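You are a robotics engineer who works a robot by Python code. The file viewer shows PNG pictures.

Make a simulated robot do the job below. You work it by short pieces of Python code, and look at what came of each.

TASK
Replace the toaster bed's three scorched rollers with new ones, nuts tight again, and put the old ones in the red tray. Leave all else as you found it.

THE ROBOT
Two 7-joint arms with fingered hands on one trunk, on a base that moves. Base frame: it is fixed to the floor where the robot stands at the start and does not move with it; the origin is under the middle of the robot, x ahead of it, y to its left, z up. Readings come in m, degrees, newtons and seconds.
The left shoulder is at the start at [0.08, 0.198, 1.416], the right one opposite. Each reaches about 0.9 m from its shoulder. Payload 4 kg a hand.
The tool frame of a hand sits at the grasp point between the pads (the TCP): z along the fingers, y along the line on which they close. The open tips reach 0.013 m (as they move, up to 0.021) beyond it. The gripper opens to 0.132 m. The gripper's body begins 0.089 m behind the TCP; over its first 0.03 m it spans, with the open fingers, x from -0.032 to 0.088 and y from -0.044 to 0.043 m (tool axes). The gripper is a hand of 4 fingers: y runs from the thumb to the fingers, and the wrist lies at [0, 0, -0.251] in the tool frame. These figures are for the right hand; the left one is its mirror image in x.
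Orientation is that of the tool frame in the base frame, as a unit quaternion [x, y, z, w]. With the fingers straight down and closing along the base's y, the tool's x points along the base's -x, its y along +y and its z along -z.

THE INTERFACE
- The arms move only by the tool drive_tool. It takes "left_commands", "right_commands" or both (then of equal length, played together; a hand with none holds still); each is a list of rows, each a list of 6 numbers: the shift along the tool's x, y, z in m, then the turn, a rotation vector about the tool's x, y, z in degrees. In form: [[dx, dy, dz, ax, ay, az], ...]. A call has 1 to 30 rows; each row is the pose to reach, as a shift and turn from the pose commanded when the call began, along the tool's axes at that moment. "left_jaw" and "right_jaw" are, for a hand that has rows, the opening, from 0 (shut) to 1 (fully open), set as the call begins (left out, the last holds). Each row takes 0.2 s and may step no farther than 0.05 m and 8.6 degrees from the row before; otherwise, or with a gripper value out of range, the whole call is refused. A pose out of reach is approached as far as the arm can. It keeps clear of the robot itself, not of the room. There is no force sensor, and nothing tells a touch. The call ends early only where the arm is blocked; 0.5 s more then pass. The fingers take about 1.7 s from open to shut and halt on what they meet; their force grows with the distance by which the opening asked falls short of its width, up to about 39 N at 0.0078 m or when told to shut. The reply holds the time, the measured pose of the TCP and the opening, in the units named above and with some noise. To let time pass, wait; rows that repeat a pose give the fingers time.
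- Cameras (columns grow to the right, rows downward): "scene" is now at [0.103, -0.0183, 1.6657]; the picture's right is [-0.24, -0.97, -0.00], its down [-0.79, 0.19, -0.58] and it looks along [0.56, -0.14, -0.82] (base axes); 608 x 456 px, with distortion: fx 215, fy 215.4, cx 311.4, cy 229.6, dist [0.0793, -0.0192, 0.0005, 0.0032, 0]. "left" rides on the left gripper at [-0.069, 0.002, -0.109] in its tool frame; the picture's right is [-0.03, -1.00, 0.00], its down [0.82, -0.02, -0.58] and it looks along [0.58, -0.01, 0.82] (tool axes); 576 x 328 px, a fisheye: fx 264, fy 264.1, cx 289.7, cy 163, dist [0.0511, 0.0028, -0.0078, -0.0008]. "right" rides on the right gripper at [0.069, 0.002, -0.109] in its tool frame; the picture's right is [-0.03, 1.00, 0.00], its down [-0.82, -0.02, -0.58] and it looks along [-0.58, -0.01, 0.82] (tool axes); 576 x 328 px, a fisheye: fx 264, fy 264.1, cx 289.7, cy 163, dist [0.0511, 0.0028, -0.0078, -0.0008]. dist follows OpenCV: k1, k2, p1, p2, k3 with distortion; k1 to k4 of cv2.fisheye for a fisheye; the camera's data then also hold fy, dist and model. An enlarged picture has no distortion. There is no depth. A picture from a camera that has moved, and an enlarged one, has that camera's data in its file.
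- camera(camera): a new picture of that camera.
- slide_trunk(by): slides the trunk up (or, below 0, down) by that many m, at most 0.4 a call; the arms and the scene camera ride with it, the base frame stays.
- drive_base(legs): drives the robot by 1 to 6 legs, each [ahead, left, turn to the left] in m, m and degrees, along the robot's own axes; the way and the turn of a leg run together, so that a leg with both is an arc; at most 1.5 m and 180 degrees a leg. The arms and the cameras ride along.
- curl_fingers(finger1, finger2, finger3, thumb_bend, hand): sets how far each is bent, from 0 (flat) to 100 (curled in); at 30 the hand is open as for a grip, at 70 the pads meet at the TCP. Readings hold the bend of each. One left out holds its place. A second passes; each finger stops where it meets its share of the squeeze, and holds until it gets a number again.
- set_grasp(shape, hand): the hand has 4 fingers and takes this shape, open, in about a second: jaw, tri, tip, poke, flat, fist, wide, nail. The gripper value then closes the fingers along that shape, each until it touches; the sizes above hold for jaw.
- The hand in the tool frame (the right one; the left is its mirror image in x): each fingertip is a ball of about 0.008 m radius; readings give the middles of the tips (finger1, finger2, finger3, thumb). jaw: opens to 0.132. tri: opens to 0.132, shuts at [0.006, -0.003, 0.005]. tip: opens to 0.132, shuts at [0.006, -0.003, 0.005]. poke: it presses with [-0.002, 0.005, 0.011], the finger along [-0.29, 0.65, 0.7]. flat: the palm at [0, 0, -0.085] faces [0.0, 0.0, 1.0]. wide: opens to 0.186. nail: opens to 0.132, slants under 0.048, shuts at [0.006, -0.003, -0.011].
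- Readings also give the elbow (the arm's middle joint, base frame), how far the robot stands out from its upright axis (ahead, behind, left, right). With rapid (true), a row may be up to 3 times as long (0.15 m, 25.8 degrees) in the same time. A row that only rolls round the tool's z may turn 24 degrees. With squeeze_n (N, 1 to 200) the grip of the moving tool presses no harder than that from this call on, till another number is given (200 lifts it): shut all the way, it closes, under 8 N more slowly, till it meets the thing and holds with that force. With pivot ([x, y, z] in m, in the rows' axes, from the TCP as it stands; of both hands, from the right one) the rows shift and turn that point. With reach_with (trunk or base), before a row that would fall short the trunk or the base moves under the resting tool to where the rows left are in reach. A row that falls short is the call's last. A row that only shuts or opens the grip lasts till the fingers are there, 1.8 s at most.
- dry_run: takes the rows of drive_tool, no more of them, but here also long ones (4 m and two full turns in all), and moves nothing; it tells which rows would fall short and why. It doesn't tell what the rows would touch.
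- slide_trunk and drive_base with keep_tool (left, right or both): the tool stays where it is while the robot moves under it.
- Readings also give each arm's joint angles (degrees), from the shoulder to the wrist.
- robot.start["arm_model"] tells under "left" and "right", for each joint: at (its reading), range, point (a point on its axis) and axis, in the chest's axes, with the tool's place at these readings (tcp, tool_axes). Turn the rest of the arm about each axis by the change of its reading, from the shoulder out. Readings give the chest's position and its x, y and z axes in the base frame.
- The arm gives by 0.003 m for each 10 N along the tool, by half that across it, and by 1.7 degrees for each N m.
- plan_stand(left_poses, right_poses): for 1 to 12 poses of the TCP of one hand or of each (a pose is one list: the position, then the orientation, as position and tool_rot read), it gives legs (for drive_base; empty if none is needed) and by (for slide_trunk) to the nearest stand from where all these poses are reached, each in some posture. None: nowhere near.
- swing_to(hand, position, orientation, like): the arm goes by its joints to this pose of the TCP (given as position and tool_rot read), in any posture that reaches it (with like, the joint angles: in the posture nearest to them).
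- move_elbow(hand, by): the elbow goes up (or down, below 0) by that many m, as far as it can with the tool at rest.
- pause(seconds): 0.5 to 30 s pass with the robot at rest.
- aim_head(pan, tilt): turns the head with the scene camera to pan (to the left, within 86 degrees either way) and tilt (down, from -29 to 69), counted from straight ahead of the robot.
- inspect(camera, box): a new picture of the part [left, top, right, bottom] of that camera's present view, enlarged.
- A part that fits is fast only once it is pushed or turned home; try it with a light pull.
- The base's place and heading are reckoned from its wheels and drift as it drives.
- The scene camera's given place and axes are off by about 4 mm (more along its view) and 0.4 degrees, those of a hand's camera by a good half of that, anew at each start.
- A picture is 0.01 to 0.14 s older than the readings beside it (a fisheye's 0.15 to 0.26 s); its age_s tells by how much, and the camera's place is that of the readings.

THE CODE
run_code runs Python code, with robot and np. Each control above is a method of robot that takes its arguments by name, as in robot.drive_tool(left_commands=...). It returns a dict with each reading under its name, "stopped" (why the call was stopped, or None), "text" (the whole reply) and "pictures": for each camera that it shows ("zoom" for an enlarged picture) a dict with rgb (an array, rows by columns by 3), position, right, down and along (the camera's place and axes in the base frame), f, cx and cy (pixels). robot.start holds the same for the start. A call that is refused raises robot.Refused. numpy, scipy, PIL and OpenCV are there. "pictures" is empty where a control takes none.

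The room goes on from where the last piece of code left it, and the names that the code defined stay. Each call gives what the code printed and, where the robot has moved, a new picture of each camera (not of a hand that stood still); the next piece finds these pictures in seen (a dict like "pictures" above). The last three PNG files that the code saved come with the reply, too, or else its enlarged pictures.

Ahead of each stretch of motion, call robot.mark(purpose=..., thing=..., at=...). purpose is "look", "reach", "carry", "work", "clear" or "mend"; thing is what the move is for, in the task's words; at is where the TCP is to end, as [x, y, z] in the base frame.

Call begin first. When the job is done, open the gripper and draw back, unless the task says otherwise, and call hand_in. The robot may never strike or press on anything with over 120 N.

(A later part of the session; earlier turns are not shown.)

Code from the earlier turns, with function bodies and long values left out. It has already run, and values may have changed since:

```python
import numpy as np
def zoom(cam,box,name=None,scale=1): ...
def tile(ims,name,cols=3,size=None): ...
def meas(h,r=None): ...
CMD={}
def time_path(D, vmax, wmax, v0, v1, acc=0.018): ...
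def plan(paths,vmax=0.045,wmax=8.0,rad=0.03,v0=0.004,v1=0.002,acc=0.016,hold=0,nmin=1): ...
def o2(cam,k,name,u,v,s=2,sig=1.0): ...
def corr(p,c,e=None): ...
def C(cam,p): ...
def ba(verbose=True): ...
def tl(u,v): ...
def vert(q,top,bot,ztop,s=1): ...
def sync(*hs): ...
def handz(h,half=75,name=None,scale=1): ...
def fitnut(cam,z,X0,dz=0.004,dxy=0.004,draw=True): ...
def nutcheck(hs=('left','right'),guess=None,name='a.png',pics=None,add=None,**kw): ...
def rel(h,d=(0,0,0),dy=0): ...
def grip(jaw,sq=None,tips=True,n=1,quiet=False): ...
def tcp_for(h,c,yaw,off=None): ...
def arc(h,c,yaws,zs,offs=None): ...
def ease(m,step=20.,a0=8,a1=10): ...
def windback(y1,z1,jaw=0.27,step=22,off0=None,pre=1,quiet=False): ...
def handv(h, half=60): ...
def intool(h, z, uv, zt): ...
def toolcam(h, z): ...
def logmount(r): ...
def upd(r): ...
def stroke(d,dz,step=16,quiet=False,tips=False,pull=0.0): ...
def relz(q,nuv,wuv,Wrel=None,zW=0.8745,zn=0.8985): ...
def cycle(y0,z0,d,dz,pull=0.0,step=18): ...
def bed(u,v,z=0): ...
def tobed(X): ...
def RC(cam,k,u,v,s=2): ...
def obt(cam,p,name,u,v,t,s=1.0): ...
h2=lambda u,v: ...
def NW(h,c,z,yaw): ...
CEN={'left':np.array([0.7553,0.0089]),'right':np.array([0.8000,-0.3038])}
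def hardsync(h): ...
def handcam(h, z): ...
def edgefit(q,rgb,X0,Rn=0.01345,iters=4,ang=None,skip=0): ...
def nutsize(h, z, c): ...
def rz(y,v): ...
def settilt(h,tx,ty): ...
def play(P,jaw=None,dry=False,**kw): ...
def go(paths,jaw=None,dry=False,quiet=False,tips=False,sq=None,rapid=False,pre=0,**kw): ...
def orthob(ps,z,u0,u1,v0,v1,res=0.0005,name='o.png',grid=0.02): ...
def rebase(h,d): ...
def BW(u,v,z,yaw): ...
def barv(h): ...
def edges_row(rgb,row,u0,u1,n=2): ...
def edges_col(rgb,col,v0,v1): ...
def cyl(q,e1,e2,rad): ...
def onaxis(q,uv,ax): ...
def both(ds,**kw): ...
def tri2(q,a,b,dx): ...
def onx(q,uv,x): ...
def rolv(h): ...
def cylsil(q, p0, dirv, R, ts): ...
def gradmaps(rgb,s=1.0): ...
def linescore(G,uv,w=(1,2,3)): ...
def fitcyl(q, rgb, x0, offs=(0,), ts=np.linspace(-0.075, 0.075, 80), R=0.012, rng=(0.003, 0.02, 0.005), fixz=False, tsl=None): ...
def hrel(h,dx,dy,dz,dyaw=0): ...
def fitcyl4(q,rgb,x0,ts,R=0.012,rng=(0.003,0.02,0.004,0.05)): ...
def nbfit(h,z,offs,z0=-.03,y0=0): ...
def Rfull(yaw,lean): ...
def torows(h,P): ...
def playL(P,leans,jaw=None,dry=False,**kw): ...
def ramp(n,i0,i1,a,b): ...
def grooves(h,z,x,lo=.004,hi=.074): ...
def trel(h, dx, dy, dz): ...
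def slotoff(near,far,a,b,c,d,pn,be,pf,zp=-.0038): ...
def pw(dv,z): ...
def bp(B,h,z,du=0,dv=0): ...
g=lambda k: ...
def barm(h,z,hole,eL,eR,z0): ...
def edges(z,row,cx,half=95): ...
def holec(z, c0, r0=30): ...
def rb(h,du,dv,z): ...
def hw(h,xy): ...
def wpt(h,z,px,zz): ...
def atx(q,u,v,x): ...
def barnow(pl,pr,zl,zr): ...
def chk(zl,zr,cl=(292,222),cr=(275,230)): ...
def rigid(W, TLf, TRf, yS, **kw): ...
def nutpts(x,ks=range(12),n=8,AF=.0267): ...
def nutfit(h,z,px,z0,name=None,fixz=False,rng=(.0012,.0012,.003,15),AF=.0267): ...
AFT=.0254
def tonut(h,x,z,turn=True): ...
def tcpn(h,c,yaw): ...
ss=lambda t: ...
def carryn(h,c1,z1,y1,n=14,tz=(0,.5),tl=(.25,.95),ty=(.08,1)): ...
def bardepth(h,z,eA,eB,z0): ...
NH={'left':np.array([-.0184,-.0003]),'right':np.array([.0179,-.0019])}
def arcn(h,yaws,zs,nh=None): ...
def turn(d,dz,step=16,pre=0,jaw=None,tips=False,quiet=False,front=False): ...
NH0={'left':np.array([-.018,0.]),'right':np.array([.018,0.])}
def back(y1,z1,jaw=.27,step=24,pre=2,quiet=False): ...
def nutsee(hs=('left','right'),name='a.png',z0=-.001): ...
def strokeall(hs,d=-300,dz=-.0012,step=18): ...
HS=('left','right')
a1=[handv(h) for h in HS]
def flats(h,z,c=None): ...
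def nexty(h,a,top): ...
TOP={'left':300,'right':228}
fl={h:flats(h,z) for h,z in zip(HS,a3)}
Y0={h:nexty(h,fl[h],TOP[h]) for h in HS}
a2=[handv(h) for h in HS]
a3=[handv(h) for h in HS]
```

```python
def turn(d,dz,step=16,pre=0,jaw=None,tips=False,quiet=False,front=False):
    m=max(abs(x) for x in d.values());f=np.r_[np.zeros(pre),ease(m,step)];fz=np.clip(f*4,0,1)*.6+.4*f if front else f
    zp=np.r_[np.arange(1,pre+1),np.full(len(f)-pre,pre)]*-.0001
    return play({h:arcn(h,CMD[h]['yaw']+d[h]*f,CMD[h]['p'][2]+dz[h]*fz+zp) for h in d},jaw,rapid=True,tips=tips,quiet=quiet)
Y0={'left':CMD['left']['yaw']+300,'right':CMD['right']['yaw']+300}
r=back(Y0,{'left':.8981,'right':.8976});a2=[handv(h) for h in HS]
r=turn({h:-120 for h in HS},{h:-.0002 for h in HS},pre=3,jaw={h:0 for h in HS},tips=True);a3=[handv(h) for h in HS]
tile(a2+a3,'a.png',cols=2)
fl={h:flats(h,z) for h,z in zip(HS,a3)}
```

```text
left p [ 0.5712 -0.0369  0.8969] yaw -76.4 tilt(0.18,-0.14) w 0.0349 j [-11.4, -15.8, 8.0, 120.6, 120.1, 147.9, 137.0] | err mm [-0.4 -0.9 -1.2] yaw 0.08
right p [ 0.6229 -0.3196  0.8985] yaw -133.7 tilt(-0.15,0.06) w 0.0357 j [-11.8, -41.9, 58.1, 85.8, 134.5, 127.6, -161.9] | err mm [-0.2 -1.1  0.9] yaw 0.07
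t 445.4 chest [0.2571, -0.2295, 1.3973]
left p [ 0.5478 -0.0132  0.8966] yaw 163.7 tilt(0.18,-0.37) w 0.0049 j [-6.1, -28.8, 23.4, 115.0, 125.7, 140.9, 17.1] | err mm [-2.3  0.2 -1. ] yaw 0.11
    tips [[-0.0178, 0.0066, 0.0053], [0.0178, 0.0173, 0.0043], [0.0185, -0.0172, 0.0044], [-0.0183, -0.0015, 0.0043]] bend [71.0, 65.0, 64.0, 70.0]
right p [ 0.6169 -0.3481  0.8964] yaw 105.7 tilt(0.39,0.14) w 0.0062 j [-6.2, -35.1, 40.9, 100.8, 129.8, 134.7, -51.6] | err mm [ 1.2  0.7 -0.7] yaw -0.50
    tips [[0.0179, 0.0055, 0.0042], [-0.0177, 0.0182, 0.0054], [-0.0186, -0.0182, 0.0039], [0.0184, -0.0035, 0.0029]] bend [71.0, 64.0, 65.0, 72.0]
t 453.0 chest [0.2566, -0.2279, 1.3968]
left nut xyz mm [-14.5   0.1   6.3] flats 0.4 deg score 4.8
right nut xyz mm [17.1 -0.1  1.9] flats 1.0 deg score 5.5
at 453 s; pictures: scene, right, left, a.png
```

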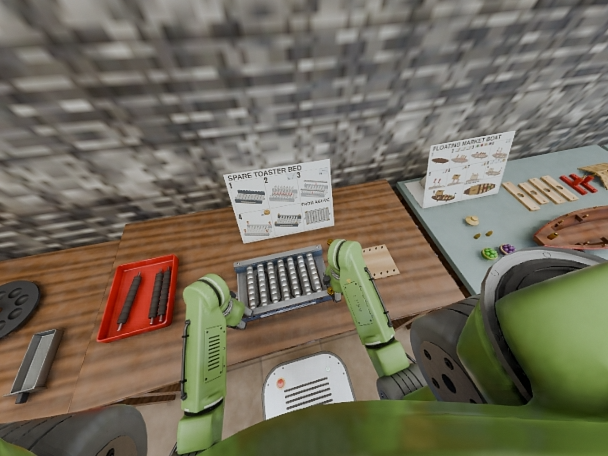

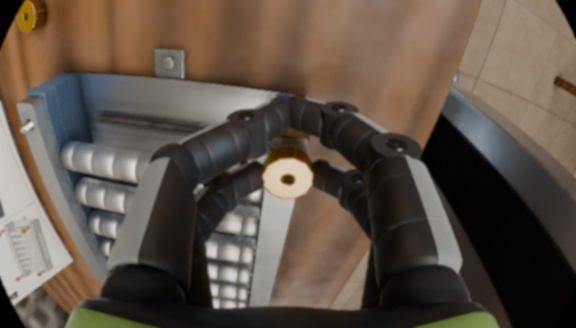

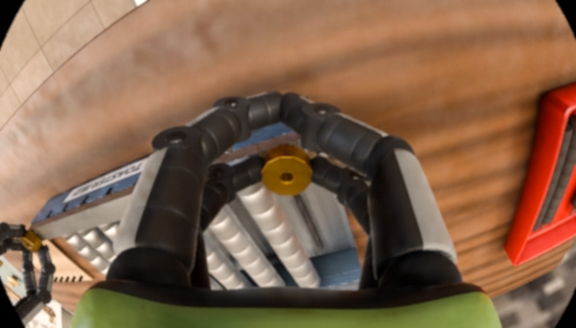

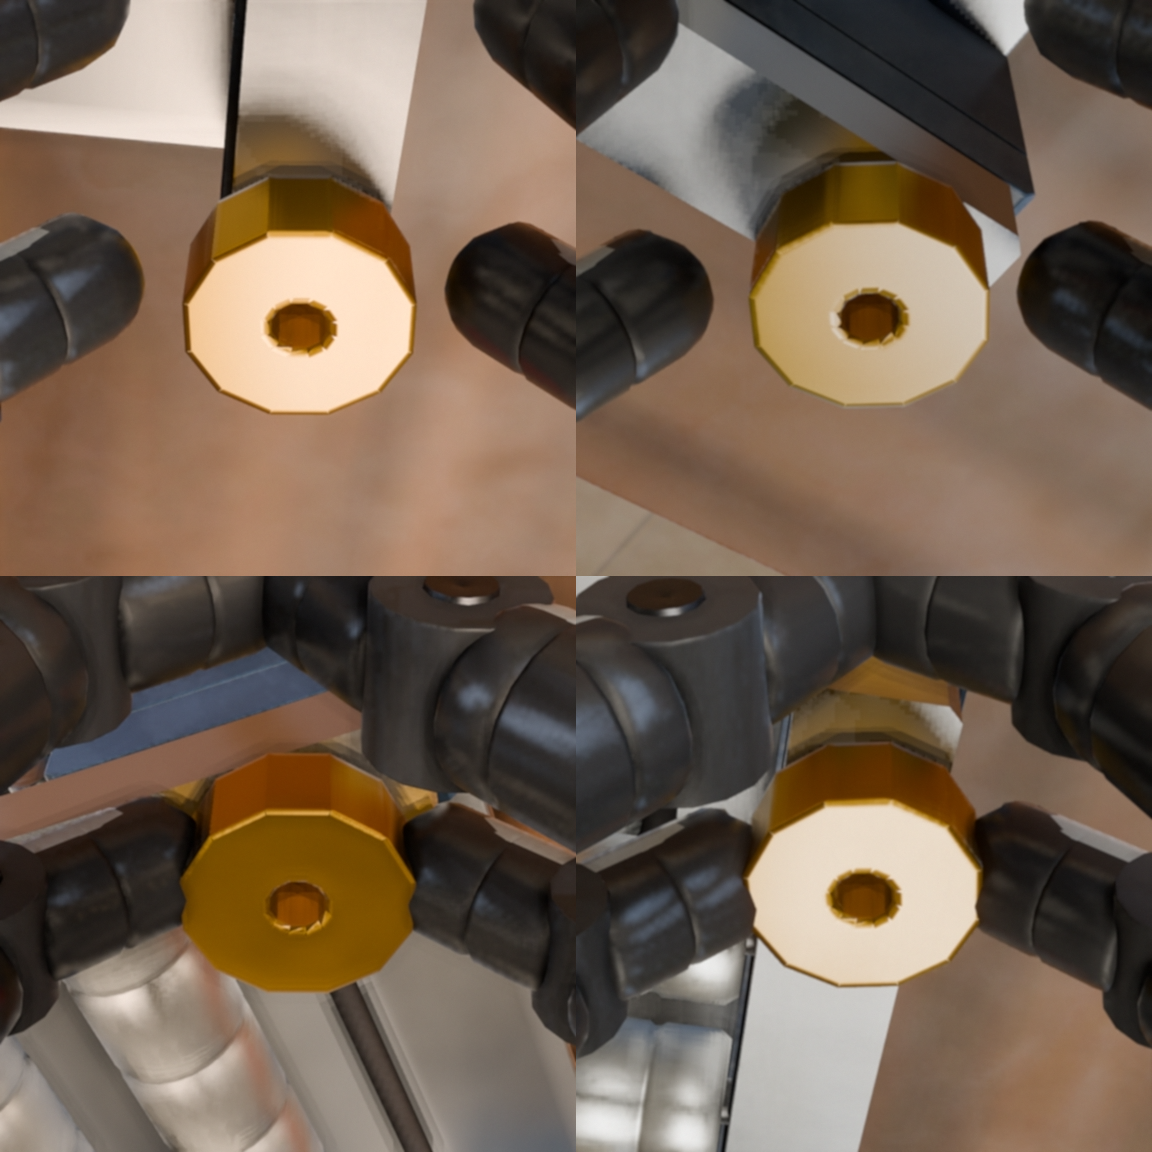

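```python
z=zoom('left',[5,215,65,275],'a.png',2)
```

```text
at 453 s; pictures: a.png
```

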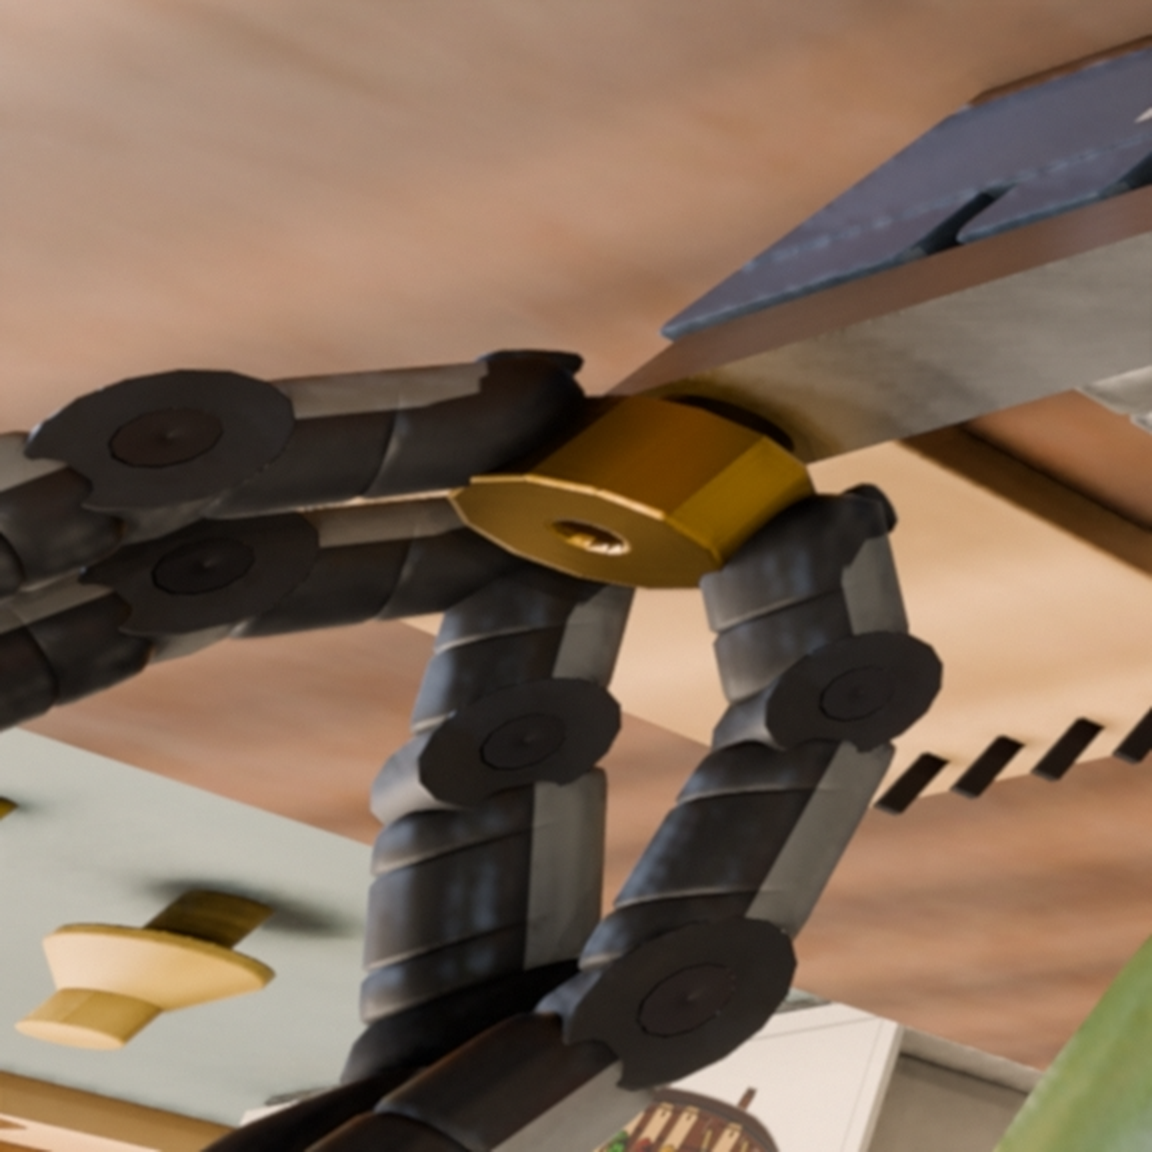

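```python
r=turn({h:-90 for h in HS},{h:-.0002 for h in HS},step=14,tips=True);a3=[handv(h) for h in HS]
tile(a3,'a.png',cols=2)
fl={h:flats(h,z) for h,z in zip(HS,a3)}
```

```text
left p [0.5723 0.0004 0.8955] yaw 73.3 tilt(-0.18,0.44) w 0.0048 j [-4.0, -32.6, 38.2, 101.7, 127.9, 136.9, -72.6] | err mm [-0.2  1.7 -1.9] yaw -0.24
    tips [[-0.0178, 0.0066, 0.0053], [0.0181, 0.0178, 0.0042], [0.0185, -0.0172, 0.0044], [-0.0183, -0.0015, 0.0043]] bend [71.0, 65.0, 65.0, 70.0]
right p [ 0.595  -0.3368  0.8963] yaw 15.9 tilt(0.15,-0.21) w 0.0062 j [-10.2, -30.0, 26.5, 112.7, 125.7, 140.3, 38.1] | err mm [ 1.6 -0.2 -0.6] yaw -0.32
    tips [[0.0179, 0.0055, 0.0042], [-0.0177, 0.0182, 0.0054], [-0.018, -0.017, 0.004], [0.0184, -0.0035, 0.0029]] bend [71.0, 64.0, 65.0, 72.0]
t 454.9 chest [0.2595, -0.2269, 1.3963]
left nut xyz mm [-18.6   0.5   1.2] flats 0.9 deg score 5.8
right nut xyz mm [16.2  0.1  3.9] flats 0.9 deg score 4.3
at 455 s; pictures: scene, right, left, a.png
```

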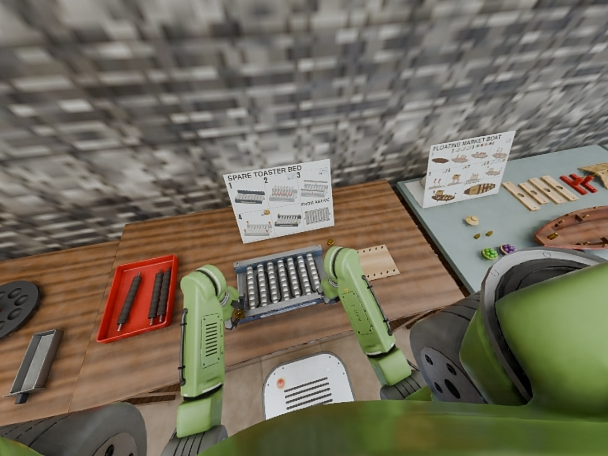

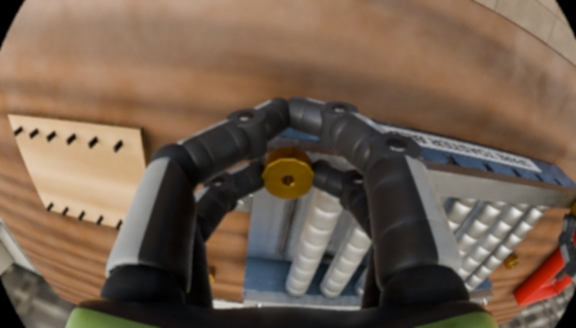

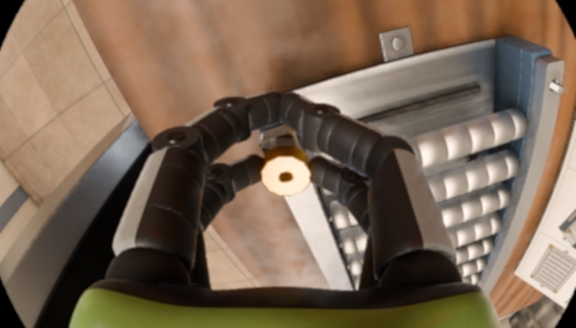

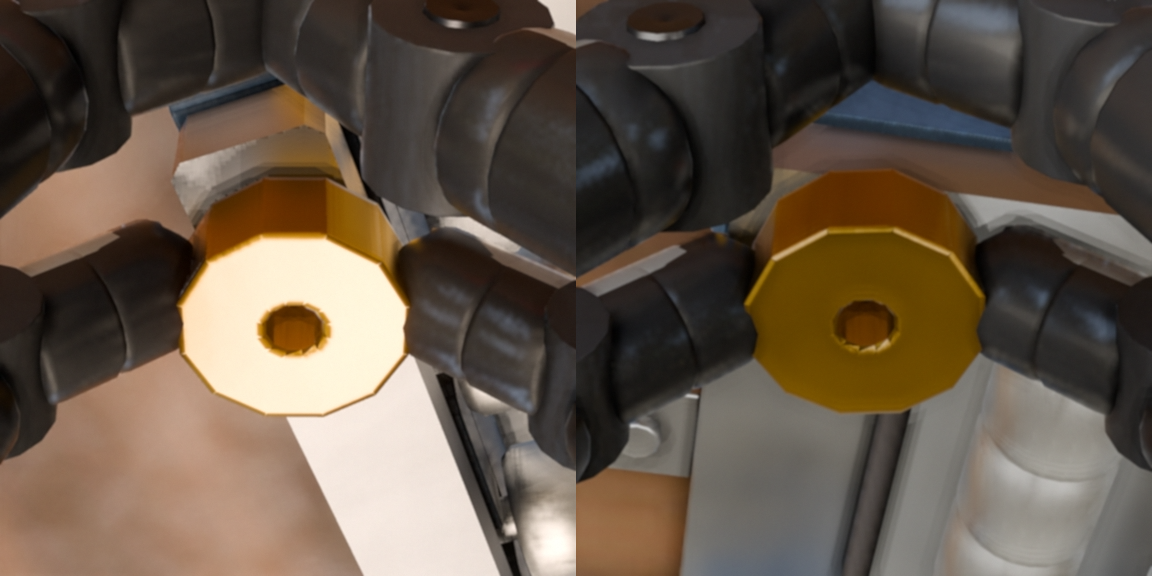

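```python
r=turn({h:-90 for h in HS},{h:-.0003 for h in HS},step=14,tips=True);a3=[handv(h) for h in HS]
tile(a3,'a.png',cols=2)
fl={h:flats(h,z) for h,z in zip(HS,a3)}
```

```text
left p [ 0.5847 -0.0233  0.8959] yaw -16.6 tilt(0.39,0.29) w 0.0048 j [-9.0, -36.1, 47.4, 93.6, 131.6, 131.7, -153.9] | err mm [ 0.   0.3 -1.2] yaw -0.12
    tips [[-0.0178, 0.0066, 0.0053], [0.0181, 0.0178, 0.0042], [0.0185, -0.0172, 0.0044], [-0.0183, -0.0015, 0.0043]] bend [71.0, 65.0, 65.0, 70.0]
right p [ 0.6066 -0.315   0.896 ] yaw -74.2 tilt(-0.14,-0.18) w 0.0062 j [-14.1, -20.7, 16.5, 115.6, 121.8, 145.3, 128.2] | err mm [ 1.  -0.8 -0.6] yaw -0.34
    tips [[0.0179, 0.0055, 0.0042], [-0.0177, 0.0182, 0.0054], [-0.018, -0.017, 0.004], [0.0184, -0.0035, 0.0029]] bend [71.0, 64.0, 65.0, 72.0]
t 456.8 chest [0.2597, -0.2281, 1.3971]
left nut xyz mm [-18.1   0.5   1.6] flats 1.4 deg score 4.5
right nut xyz mm [17.  -0.   2.7] flats 0.9 deg score 4.7
at 457 s; pictures: scene, right, left, a.png
```

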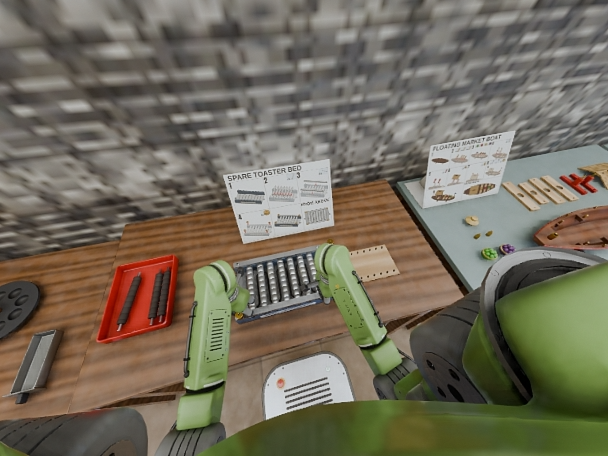

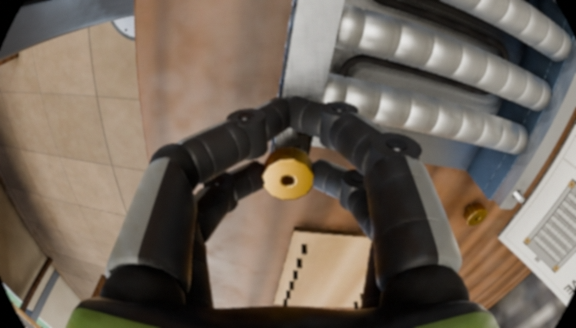

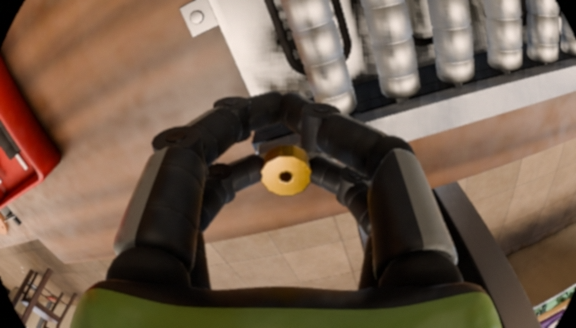

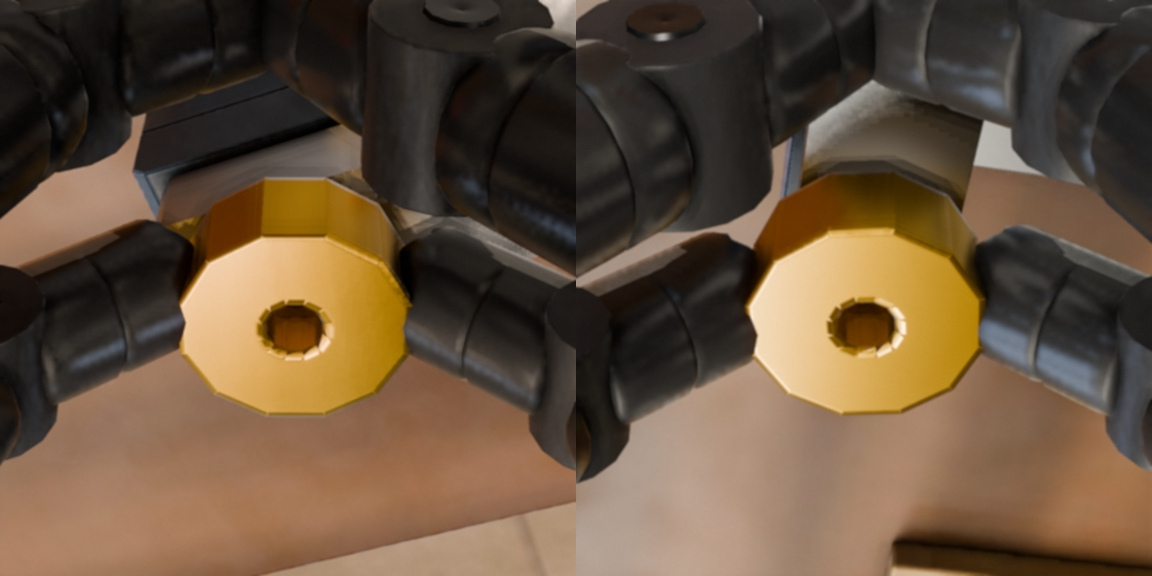

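```python
Y0={'left':CMD['left']['yaw']+271,'right':CMD['right']['yaw']+271}
r=back(Y0,{'left':.8970,'right':.8970});a2=[handv(h) for h in HS]
r=turn({h:-105 for h in HS},{h:-.0003 for h in HS},pre=1,jaw={h:0 for h in HS},tips=True,step=14);a3=[handv(h) for h in HS]
tile(a2+a3,'a.png',cols=2)
fl={h:flats(h,z) for h,z in zip(HS,a3)}
```

```text
left p [ 0.5617 -0.0364  0.8963] yaw -105.0 tilt(0.25,0.05) w 0.0353 j [-11.5, -19.1, 10.3, 120.8, 121.8, 145.5, 110.2] | err mm [-0.9 -0.5 -0.7] yaw 0.48
right p [ 0.6279 -0.3256  0.8975] yaw -162.8 tilt(-0.10,-0.13) w 0.0351 j [-10.2, -40.0, 55.6, 87.1, 133.5, 129.0, -135.5] | err mm [0.1 0.6 0.5] yaw 0.06
t 461.2 chest [0.2569, -0.2284, 1.3976]
left p [ 0.5545 -0.0106  0.8966] yaw 149.5 tilt(0.33,-0.09) w 0.0050 j [-5.5, -28.7, 24.7, 113.4, 125.9, 140.4, 2.7] | err mm [ 2.6 -1.2 -0. ] yaw -0.06
    tips [[-0.018, 0.0063, 0.0038], [0.0183, 0.0183, 0.0037], [0.0178, -0.0174, 0.0034], [-0.0181, -0.0022, 0.0035]] bend [71.0, 65.0, 65.0, 70.0]
right p [ 0.6143 -0.3482  0.895 ] yaw 92.7 tilt(0.16,0.17) w 0.0078 j [-6.4, -35.5, 40.0, 101.9, 130.0, 134.6, -38.3] | err mm [ 3.   1.3 -1.6] yaw 0.48
    tips [[0.0175, 0.0061, 0.0044], [-0.0179, 0.0185, 0.0034], [-0.0178, -0.0177, 0.0035], [0.0183, -0.0032, 0.0029]] bend [71.0, 65.0, 65.0, 73.0]
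t 468.5 chest [0.2581, -0.2281, 1.3973]
left nut xyz mm [-9.9  0.8  5.5] flats -11.9 deg score 4.1
right nut xyz mm [17.2 -0.1  2.3] flats 7.0 deg score 4.5
at 469 s; pictures: scene, right, left, a.png
```

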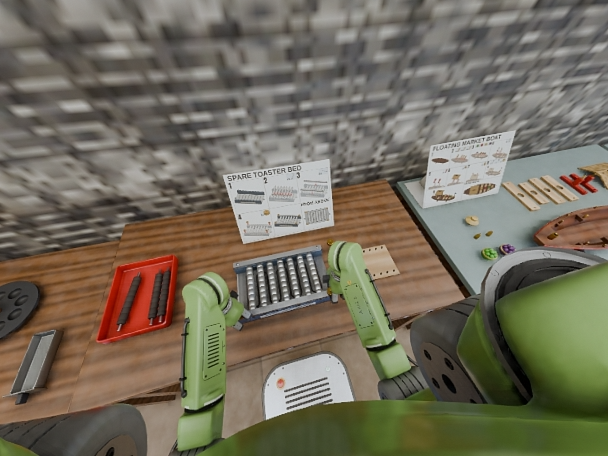

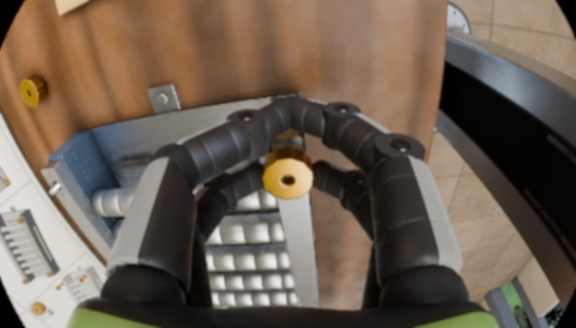

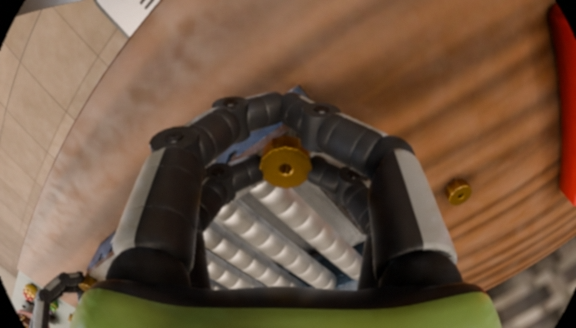

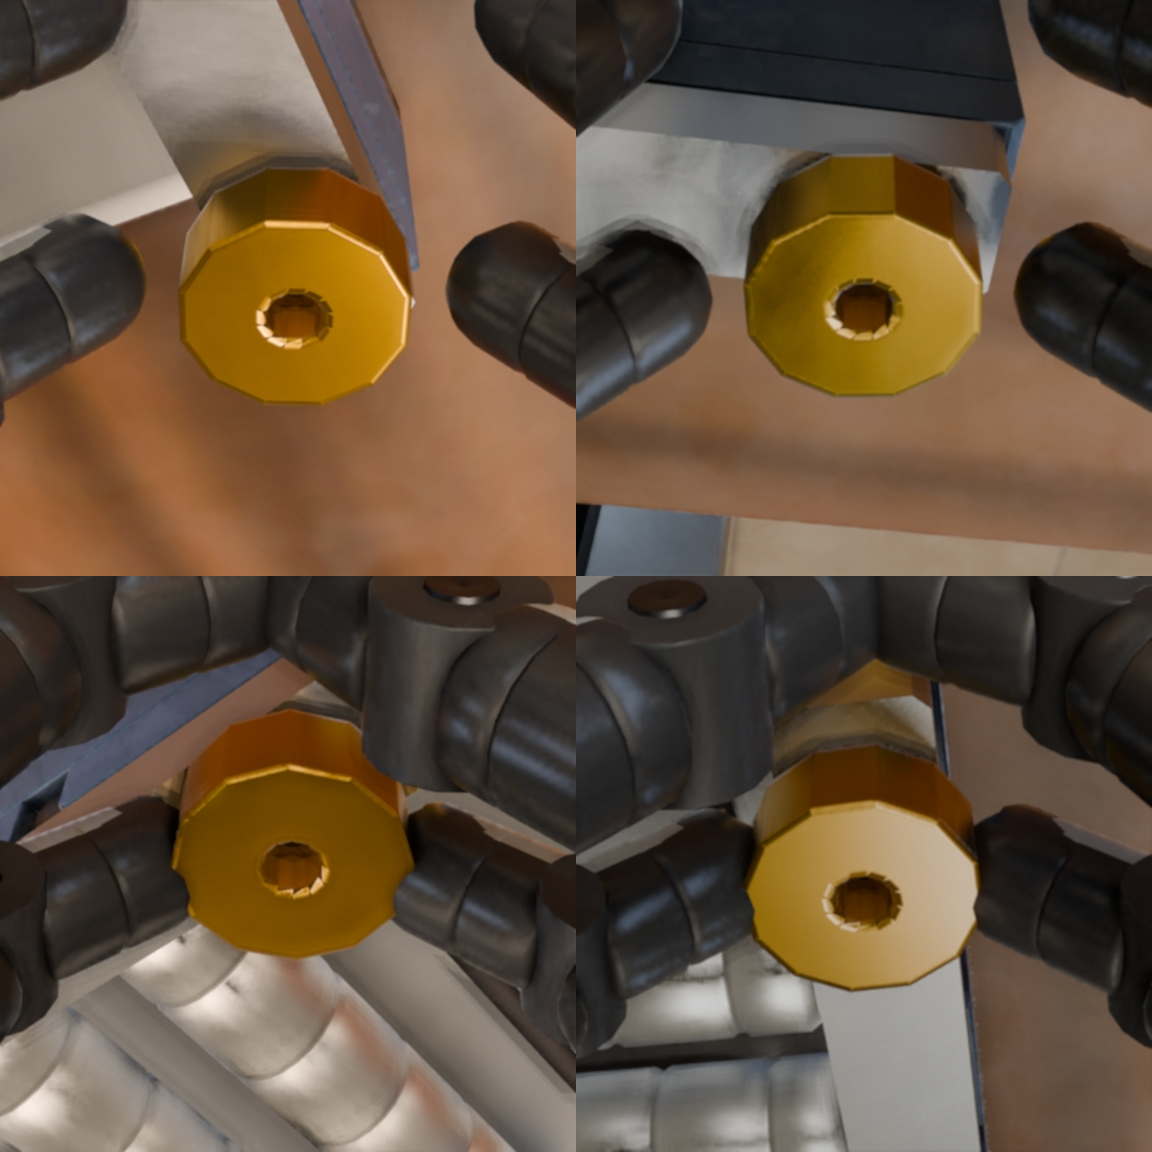

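```python
r=back({'left':166.5,'right':129.7},{'left':.8968,'right':.8968},pre=1,step=12)
def absnut(hs,name='a.png'):
    o={};ims=[]
    for h in hs:
        z=handv(h);best=None
        x,im=nutfit(h,z,{'left':(295,318),'right':(286,318)}[h],-.001,AF=AFT,rng=(.004,.003,.002,15));ims.append(im)
        y=meas(h)[1];o[h]=x;print('   abs flats %.1f'%((y+x[3])%30))
    if name: tile(ims,name)
    return o
o=absnut(HS)
z=zoom('left',[5,215,65,275],'b.png',1)
```

```text
left p [ 0.5445 -0.0149  0.8969] yaw 166.1 tilt(-0.50,-0.29) w 0.0349 j [-6.4, -28.2, 22.5, 115.1, 124.7, 142.1, 18.9] | err mm [-5.4 -0.6  0.1] yaw -0.39
right p [ 0.6227 -0.3458  0.8978] yaw 129.4 tilt(-0.15,-0.05) w 0.0357 j [-6.2, -36.1, 46.0, 95.3, 130.9, 133.2, -74.3] | err mm [ 0.6 -0.4  1. ] yaw -0.27
t 473.7 chest [0.2541, -0.2276, 1.3974]
left nut xyz mm [-15.8  -1.7  -1.8] flats 4.9 deg score 2.4
   abs flats 21.0
right nut xyz mm [17.7 -1.   1.2] flats 1.5 deg score 5.1
   abs flats 10.9
at 474 s; pictures: scene, right, left, a.png, b.png
```

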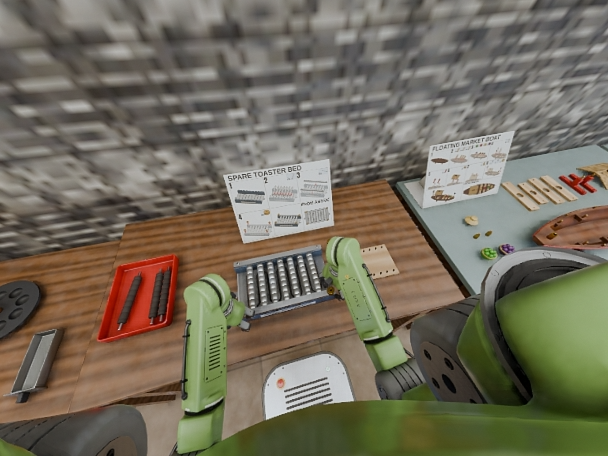

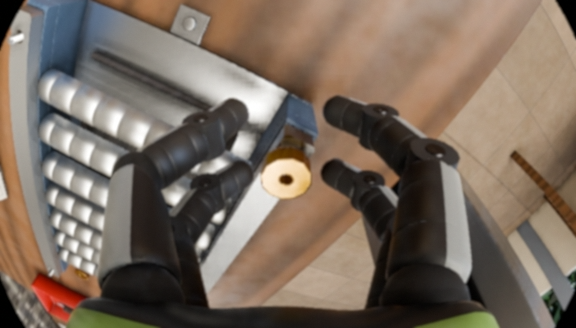

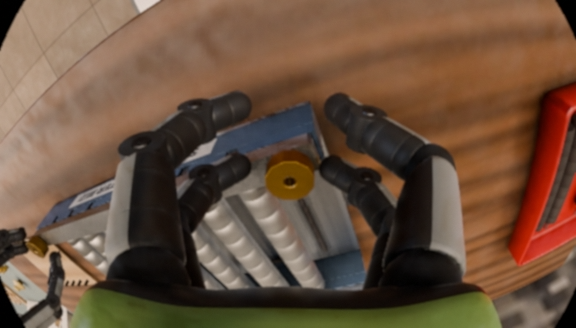

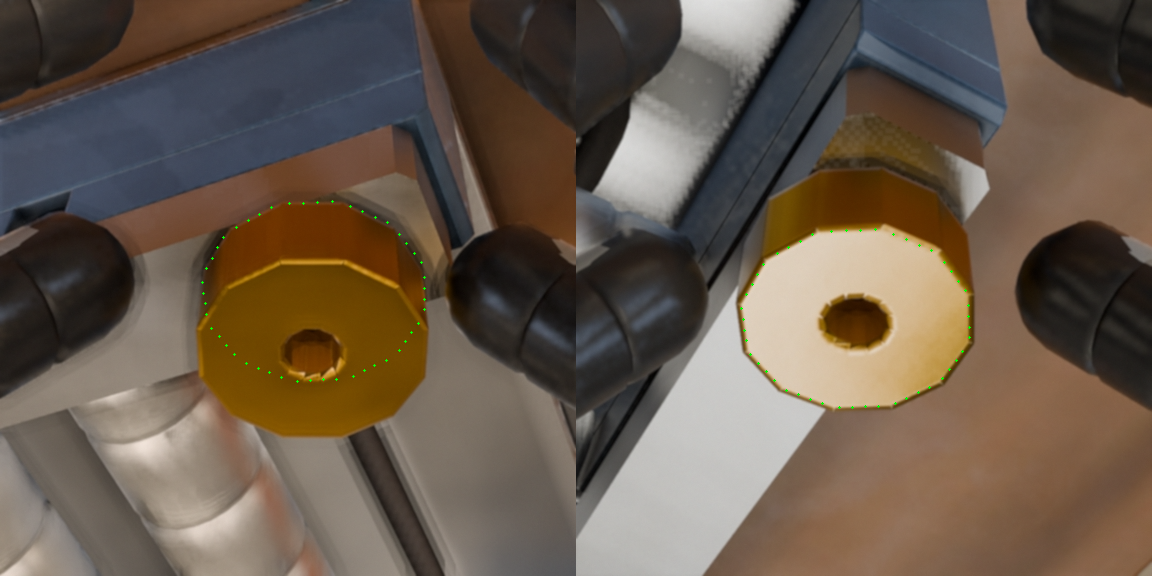

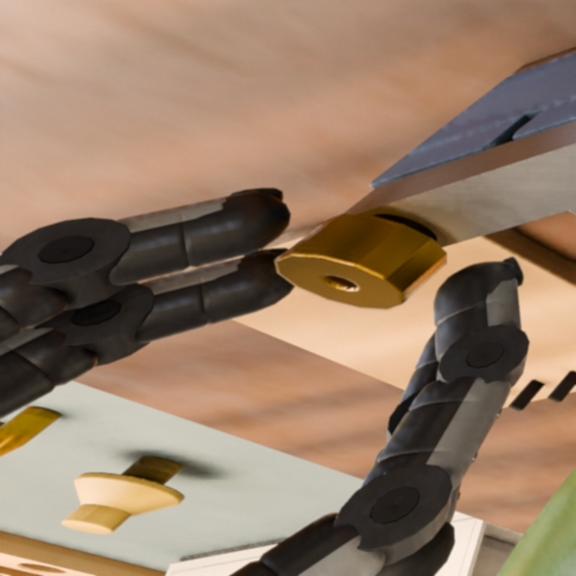

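```python
r=play({'left':np.array([rel('left',(0,0,.0005)),rel('left',(0,0,.0009))])},tips=True)
z=handv('left');tile([z],'a.png')
```

```text
left p [ 0.5445 -0.0153  0.897 ] yaw 166.1 tilt(-0.50,-0.29) w 0.0350 j [-6.4, -28.2, 22.6, 115.1, 124.6, 142.3, 18.8] | err mm [-5.4 -1.  -0.7] yaw -0.39
    tips [[-0.0173, 0.0245, 0.0046], [0.0182, 0.0273, 0.0041], [0.018, -0.0259, 0.0046], [-0.0178, -0.0263, 0.0055]] bend [60.0, 59.0, 59.0, 60.0]
t 474.3 chest [0.2541, -0.2277, 1.3973]
at 474 s; pictures: scene, a.png
```

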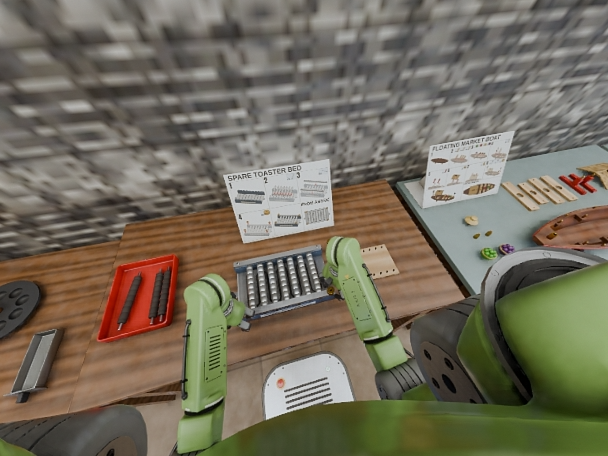

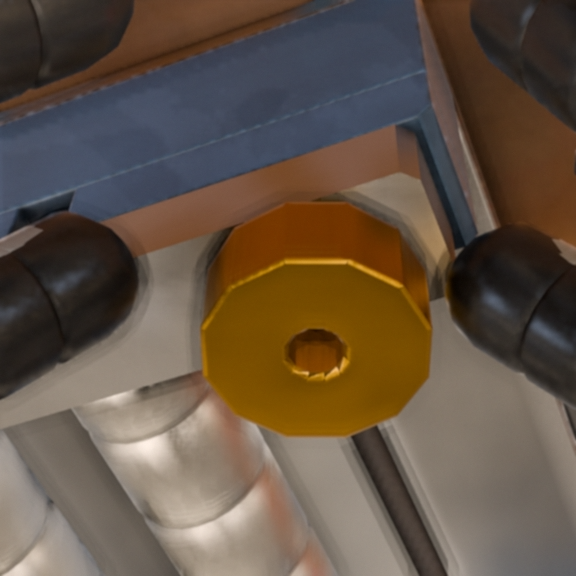

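```python
robot.mark(purpose='mend',thing='front left nut',at=[float(v) for v in rel('left',(0,0,.002))[:3]])
r=play({'left':np.array([rel('left',(0,0,.0012)),rel('left',(0,0,.0023))])},tips=True)
o=absnut(['left'])
```

```text
left p [ 0.5499 -0.0162  0.9004] yaw 166.6 tilt(-0.13,-0.10) w 0.0335 j [-6.5, -28.2, 23.2, 115.3, 124.1, 142.8, 18.8] | err mm [ 0.  -1.9  0.4] yaw 0.06
    tips [[-0.0173, 0.0245, 0.0046], [0.0182, 0.0207, 0.0041], [0.018, -0.0259, 0.0046], [-0.0178, -0.0263, 0.0055]] bend [60.0, 63.0, 59.0, 60.0]
t 475.2 chest [0.2577, -0.2282, 1.397]
left nut xyz mm [-15.3  -0.8   2.5] flats 1.3 deg score 4.5
   abs flats 17.8
at 475 s; pictures: scene, left, a.png
```

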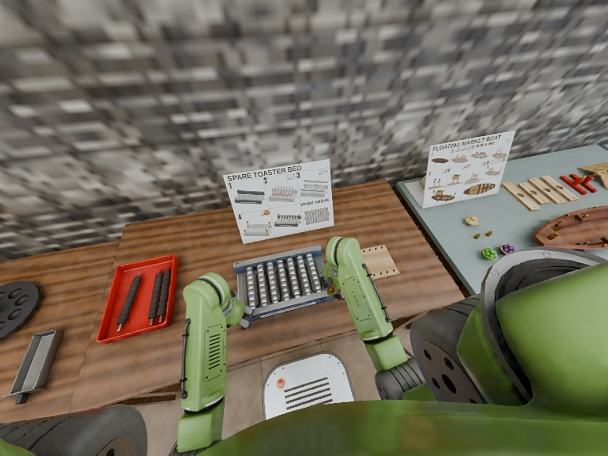

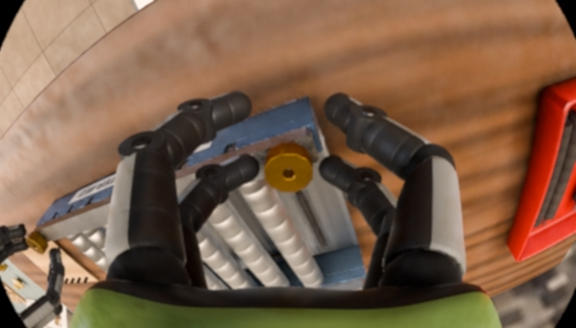

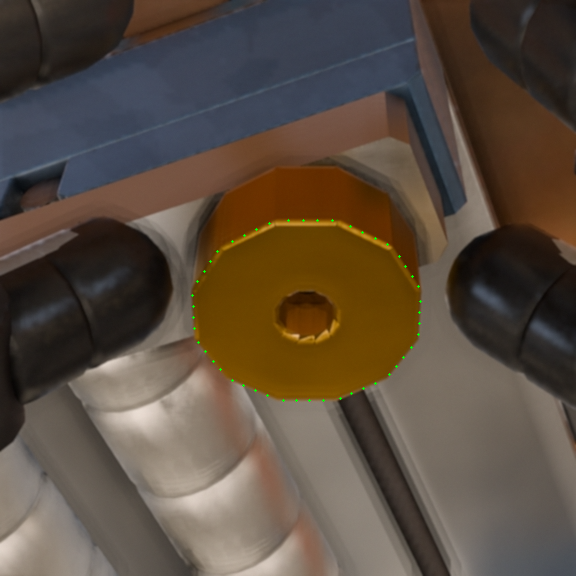

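```python
robot.mark(purpose='work',thing='tighten the front nuts',at=[float(v) for v in tcpn('right',CEN['right'],86)]+[0.898])
CEN['left']=CEN['left']+np.array(rz(CMD['left']['yaw'],(0,-.001))[:2]);CEN['right']=CEN['right']+np.array(rz(CMD['right']['yaw'],(0,-.0005))[:2])
w={'left':arcn('left',[167.8],.8986),'right':arcn('right',[131.2],.8980)}
r=play({h:np.r_[w[h],w[h]] for h in w},{h:0 for h in w},tips=True)
def test(hs,d,step=7.5):
    r=turn({h:d for h in hs},{h:0 for h in hs},step=step,tips=True)
    return absnut(hs)
o=test(HS,-45)
```

```text
left p [ 0.5498 -0.0141  0.8978] yaw 167.8 tilt(0.20,-0.25) w 0.0038 j [-6.4, -27.9, 22.4, 115.6, 124.9, 141.8, 20.8] | err mm [-0.2 -0.4 -0.8] yaw 0.03
    tips [[-0.0178, 0.0058, 0.0048], [0.0177, 0.0191, 0.0046], [0.0183, -0.0197, 0.0045], [-0.0182, -0.0032, 0.0044]] bend [71.0, 63.0, 64.0, 70.0]
right p [ 0.6243 -0.3464  0.8975] yaw 131.0 tilt(-0.31,0.14) w 0.0076 j [-6.4, -36.4, 46.4, 95.2, 130.8, 133.4, -75.8] | err mm [ 1.4 -1.6 -0.5] yaw -0.23
    tips [[0.0189, 0.0045, 0.0043], [-0.0177, 0.0187, 0.0046], [-0.0183, -0.0192, 0.005], [0.0171, -0.0048, 0.0046]] bend [71.0, 64.0, 64.0, 72.0]
t 476.8 chest [0.2579, -0.2289, 1.3968]
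left p [ 0.5634 -0.015   0.8992] yaw 122.8 tilt(0.35,-0.32) w 0.0030 j [-4.3, -30.0, 29.4, 109.7, 127.2, 139.4, -24.2] | err mm [  5.5 -12.6   0.6] yaw -0.03
    tips [[-0.018, 0.0054, 0.004], [0.0174, 0.011, 0.0039], [0.0182, -0.0116, 0.0033], [-0.0177, -0.0014, 0.003]] bend [71.0, 69.0, 68.0, 71.0]
right p [ 0.6121 -0.3598  0.8961] yaw 85.7 tilt(-0.26,-0.40) w 0.0074 j [-6.4, -35.6, 39.6, 102.7, 128.0, 136.2, -32.8] | err mm [  2.3 -10.6  -1.9] yaw -0.50
    tips [[0.0189, 0.0045, 0.0043], [-0.018, 0.0161, 0.0027], [-0.0181, -0.0131, 0.0031], [0.019, -0.004, 0.003]] bend [72.0, 66.0, 68.0, 72.0]
t 478.8 chest [0.2628, -0.2381, 1.3987]
left nut xyz mm [-19.2  -2.4  -1.3] flats 6.7 deg score 1.6
   abs flats 9.5
right nut xyz mm [23.  -2.2 -2.8] flats 5.3 deg score 1.9
   abs flats 1.0
at 480 s; pictures: scene, right, left, a.png
```

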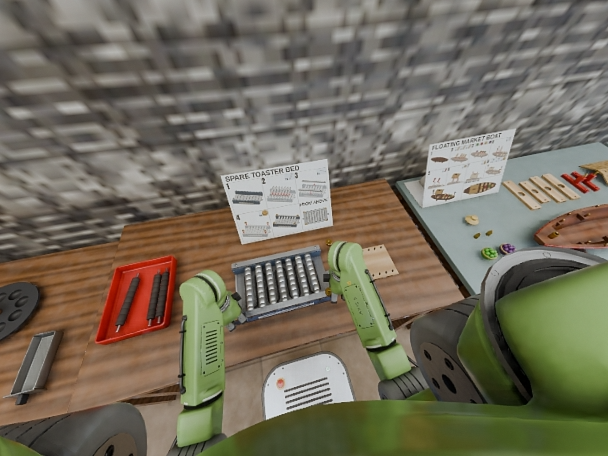

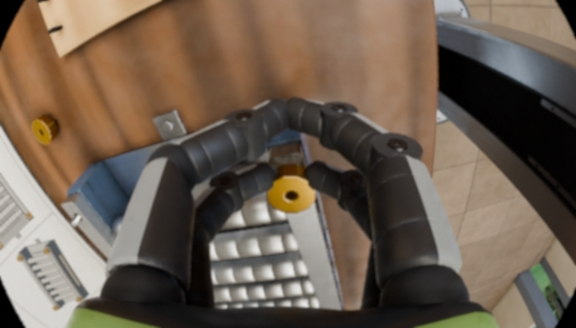

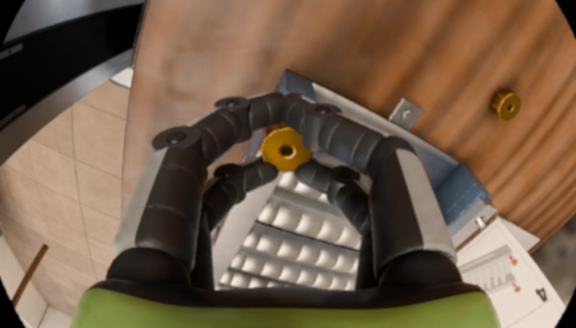

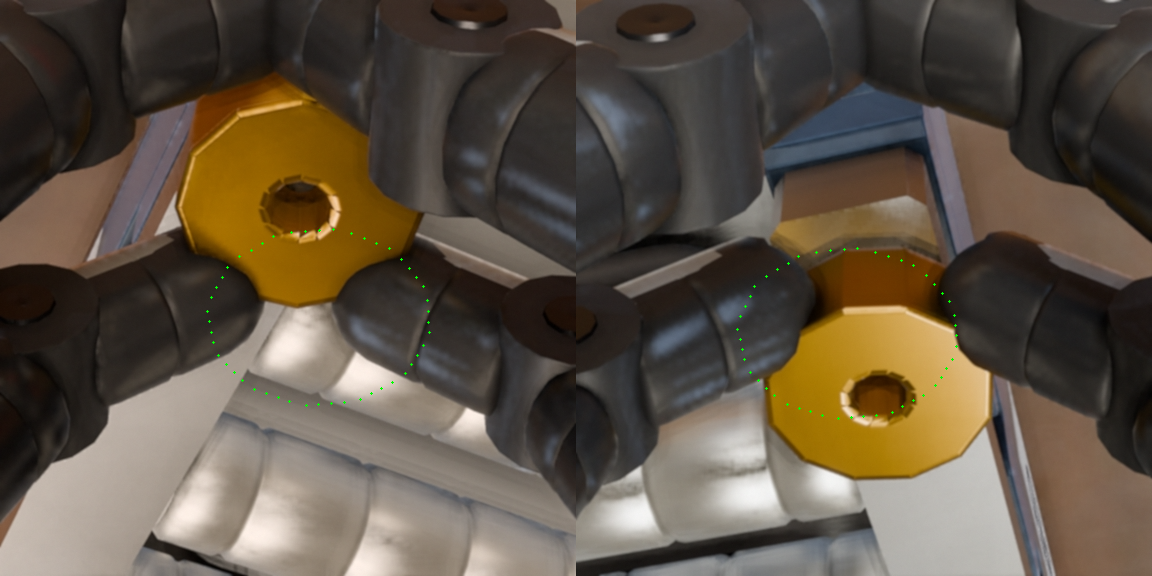

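```python
xl,_=nutfit('left',handv('left'),(300,208),-.002,AF=AFT,rng=(.002,.002,.002,15));xr,_=nutfit('right',handv('right'),(302,397),0,AF=AFT,rng=(.002,.002,.002,15))
print((meas('left')[1]+xl[3])%30,(meas('right')[1]+xr[3])%30)
r=play({h:np.array([rel(h,(0,0,.0005)),rel(h,(0,0,.001)),rel(h,(0,0,.001))]) for h in HS},{h:.27 for h in HS},tips=True)
o=absnut(HS)
```

```text
left nut xyz mm [-3.2  0.4 -0.5] flats -14.8 deg score 3.0
right nut xyz mm [24.9  1.4  6.1] flats 1.0 deg score 4.5
17.97653957343796 26.706861595899895
left p [ 0.5571 -0.0044  0.8995] yaw 122.9 tilt(0.26,-0.01) w 0.0362 j [-4.1, -30.6, 29.7, 110.0, 126.2, 139.7, -24.9] | err mm [-0.8 -2.  -0.1] yaw 0.07
    tips [[-0.0181, 0.025, 0.0052], [0.0182, 0.0267, 0.0047], [0.0178, -0.026, 0.0052], [-0.0169, -0.0261, 0.0052]] bend [60.0, 59.0, 59.0, 59.0]
right p [ 0.6093 -0.3491  0.899 ] yaw 86.1 tilt(-0.17,-0.16) w 0.0343 j [-6.3, -35.3, 39.8, 102.5, 128.5, 136.5, -33.1] | err mm [-0.5  0.1  0. ] yaw -0.09
    tips [[0.0178, 0.0246, 0.0055], [-0.0182, 0.0259, 0.0049], [-0.018, -0.026, 0.0045], [0.0171, -0.0255, 0.0058]] bend [60.0, 59.0, 59.0, 60.0]
t 486.4 chest [0.2572, -0.2279, 1.3986]
left nut xyz mm [-14.4   1.3   2.2] flats 14.9 deg score 4.7
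   abs flats 17.8
right nut xyz mm [16.3 -1.3  1.2] flats 1.0 deg score 4.7
   abs flats 27.1
at 486 s; pictures: scene, right, left, a.png
```

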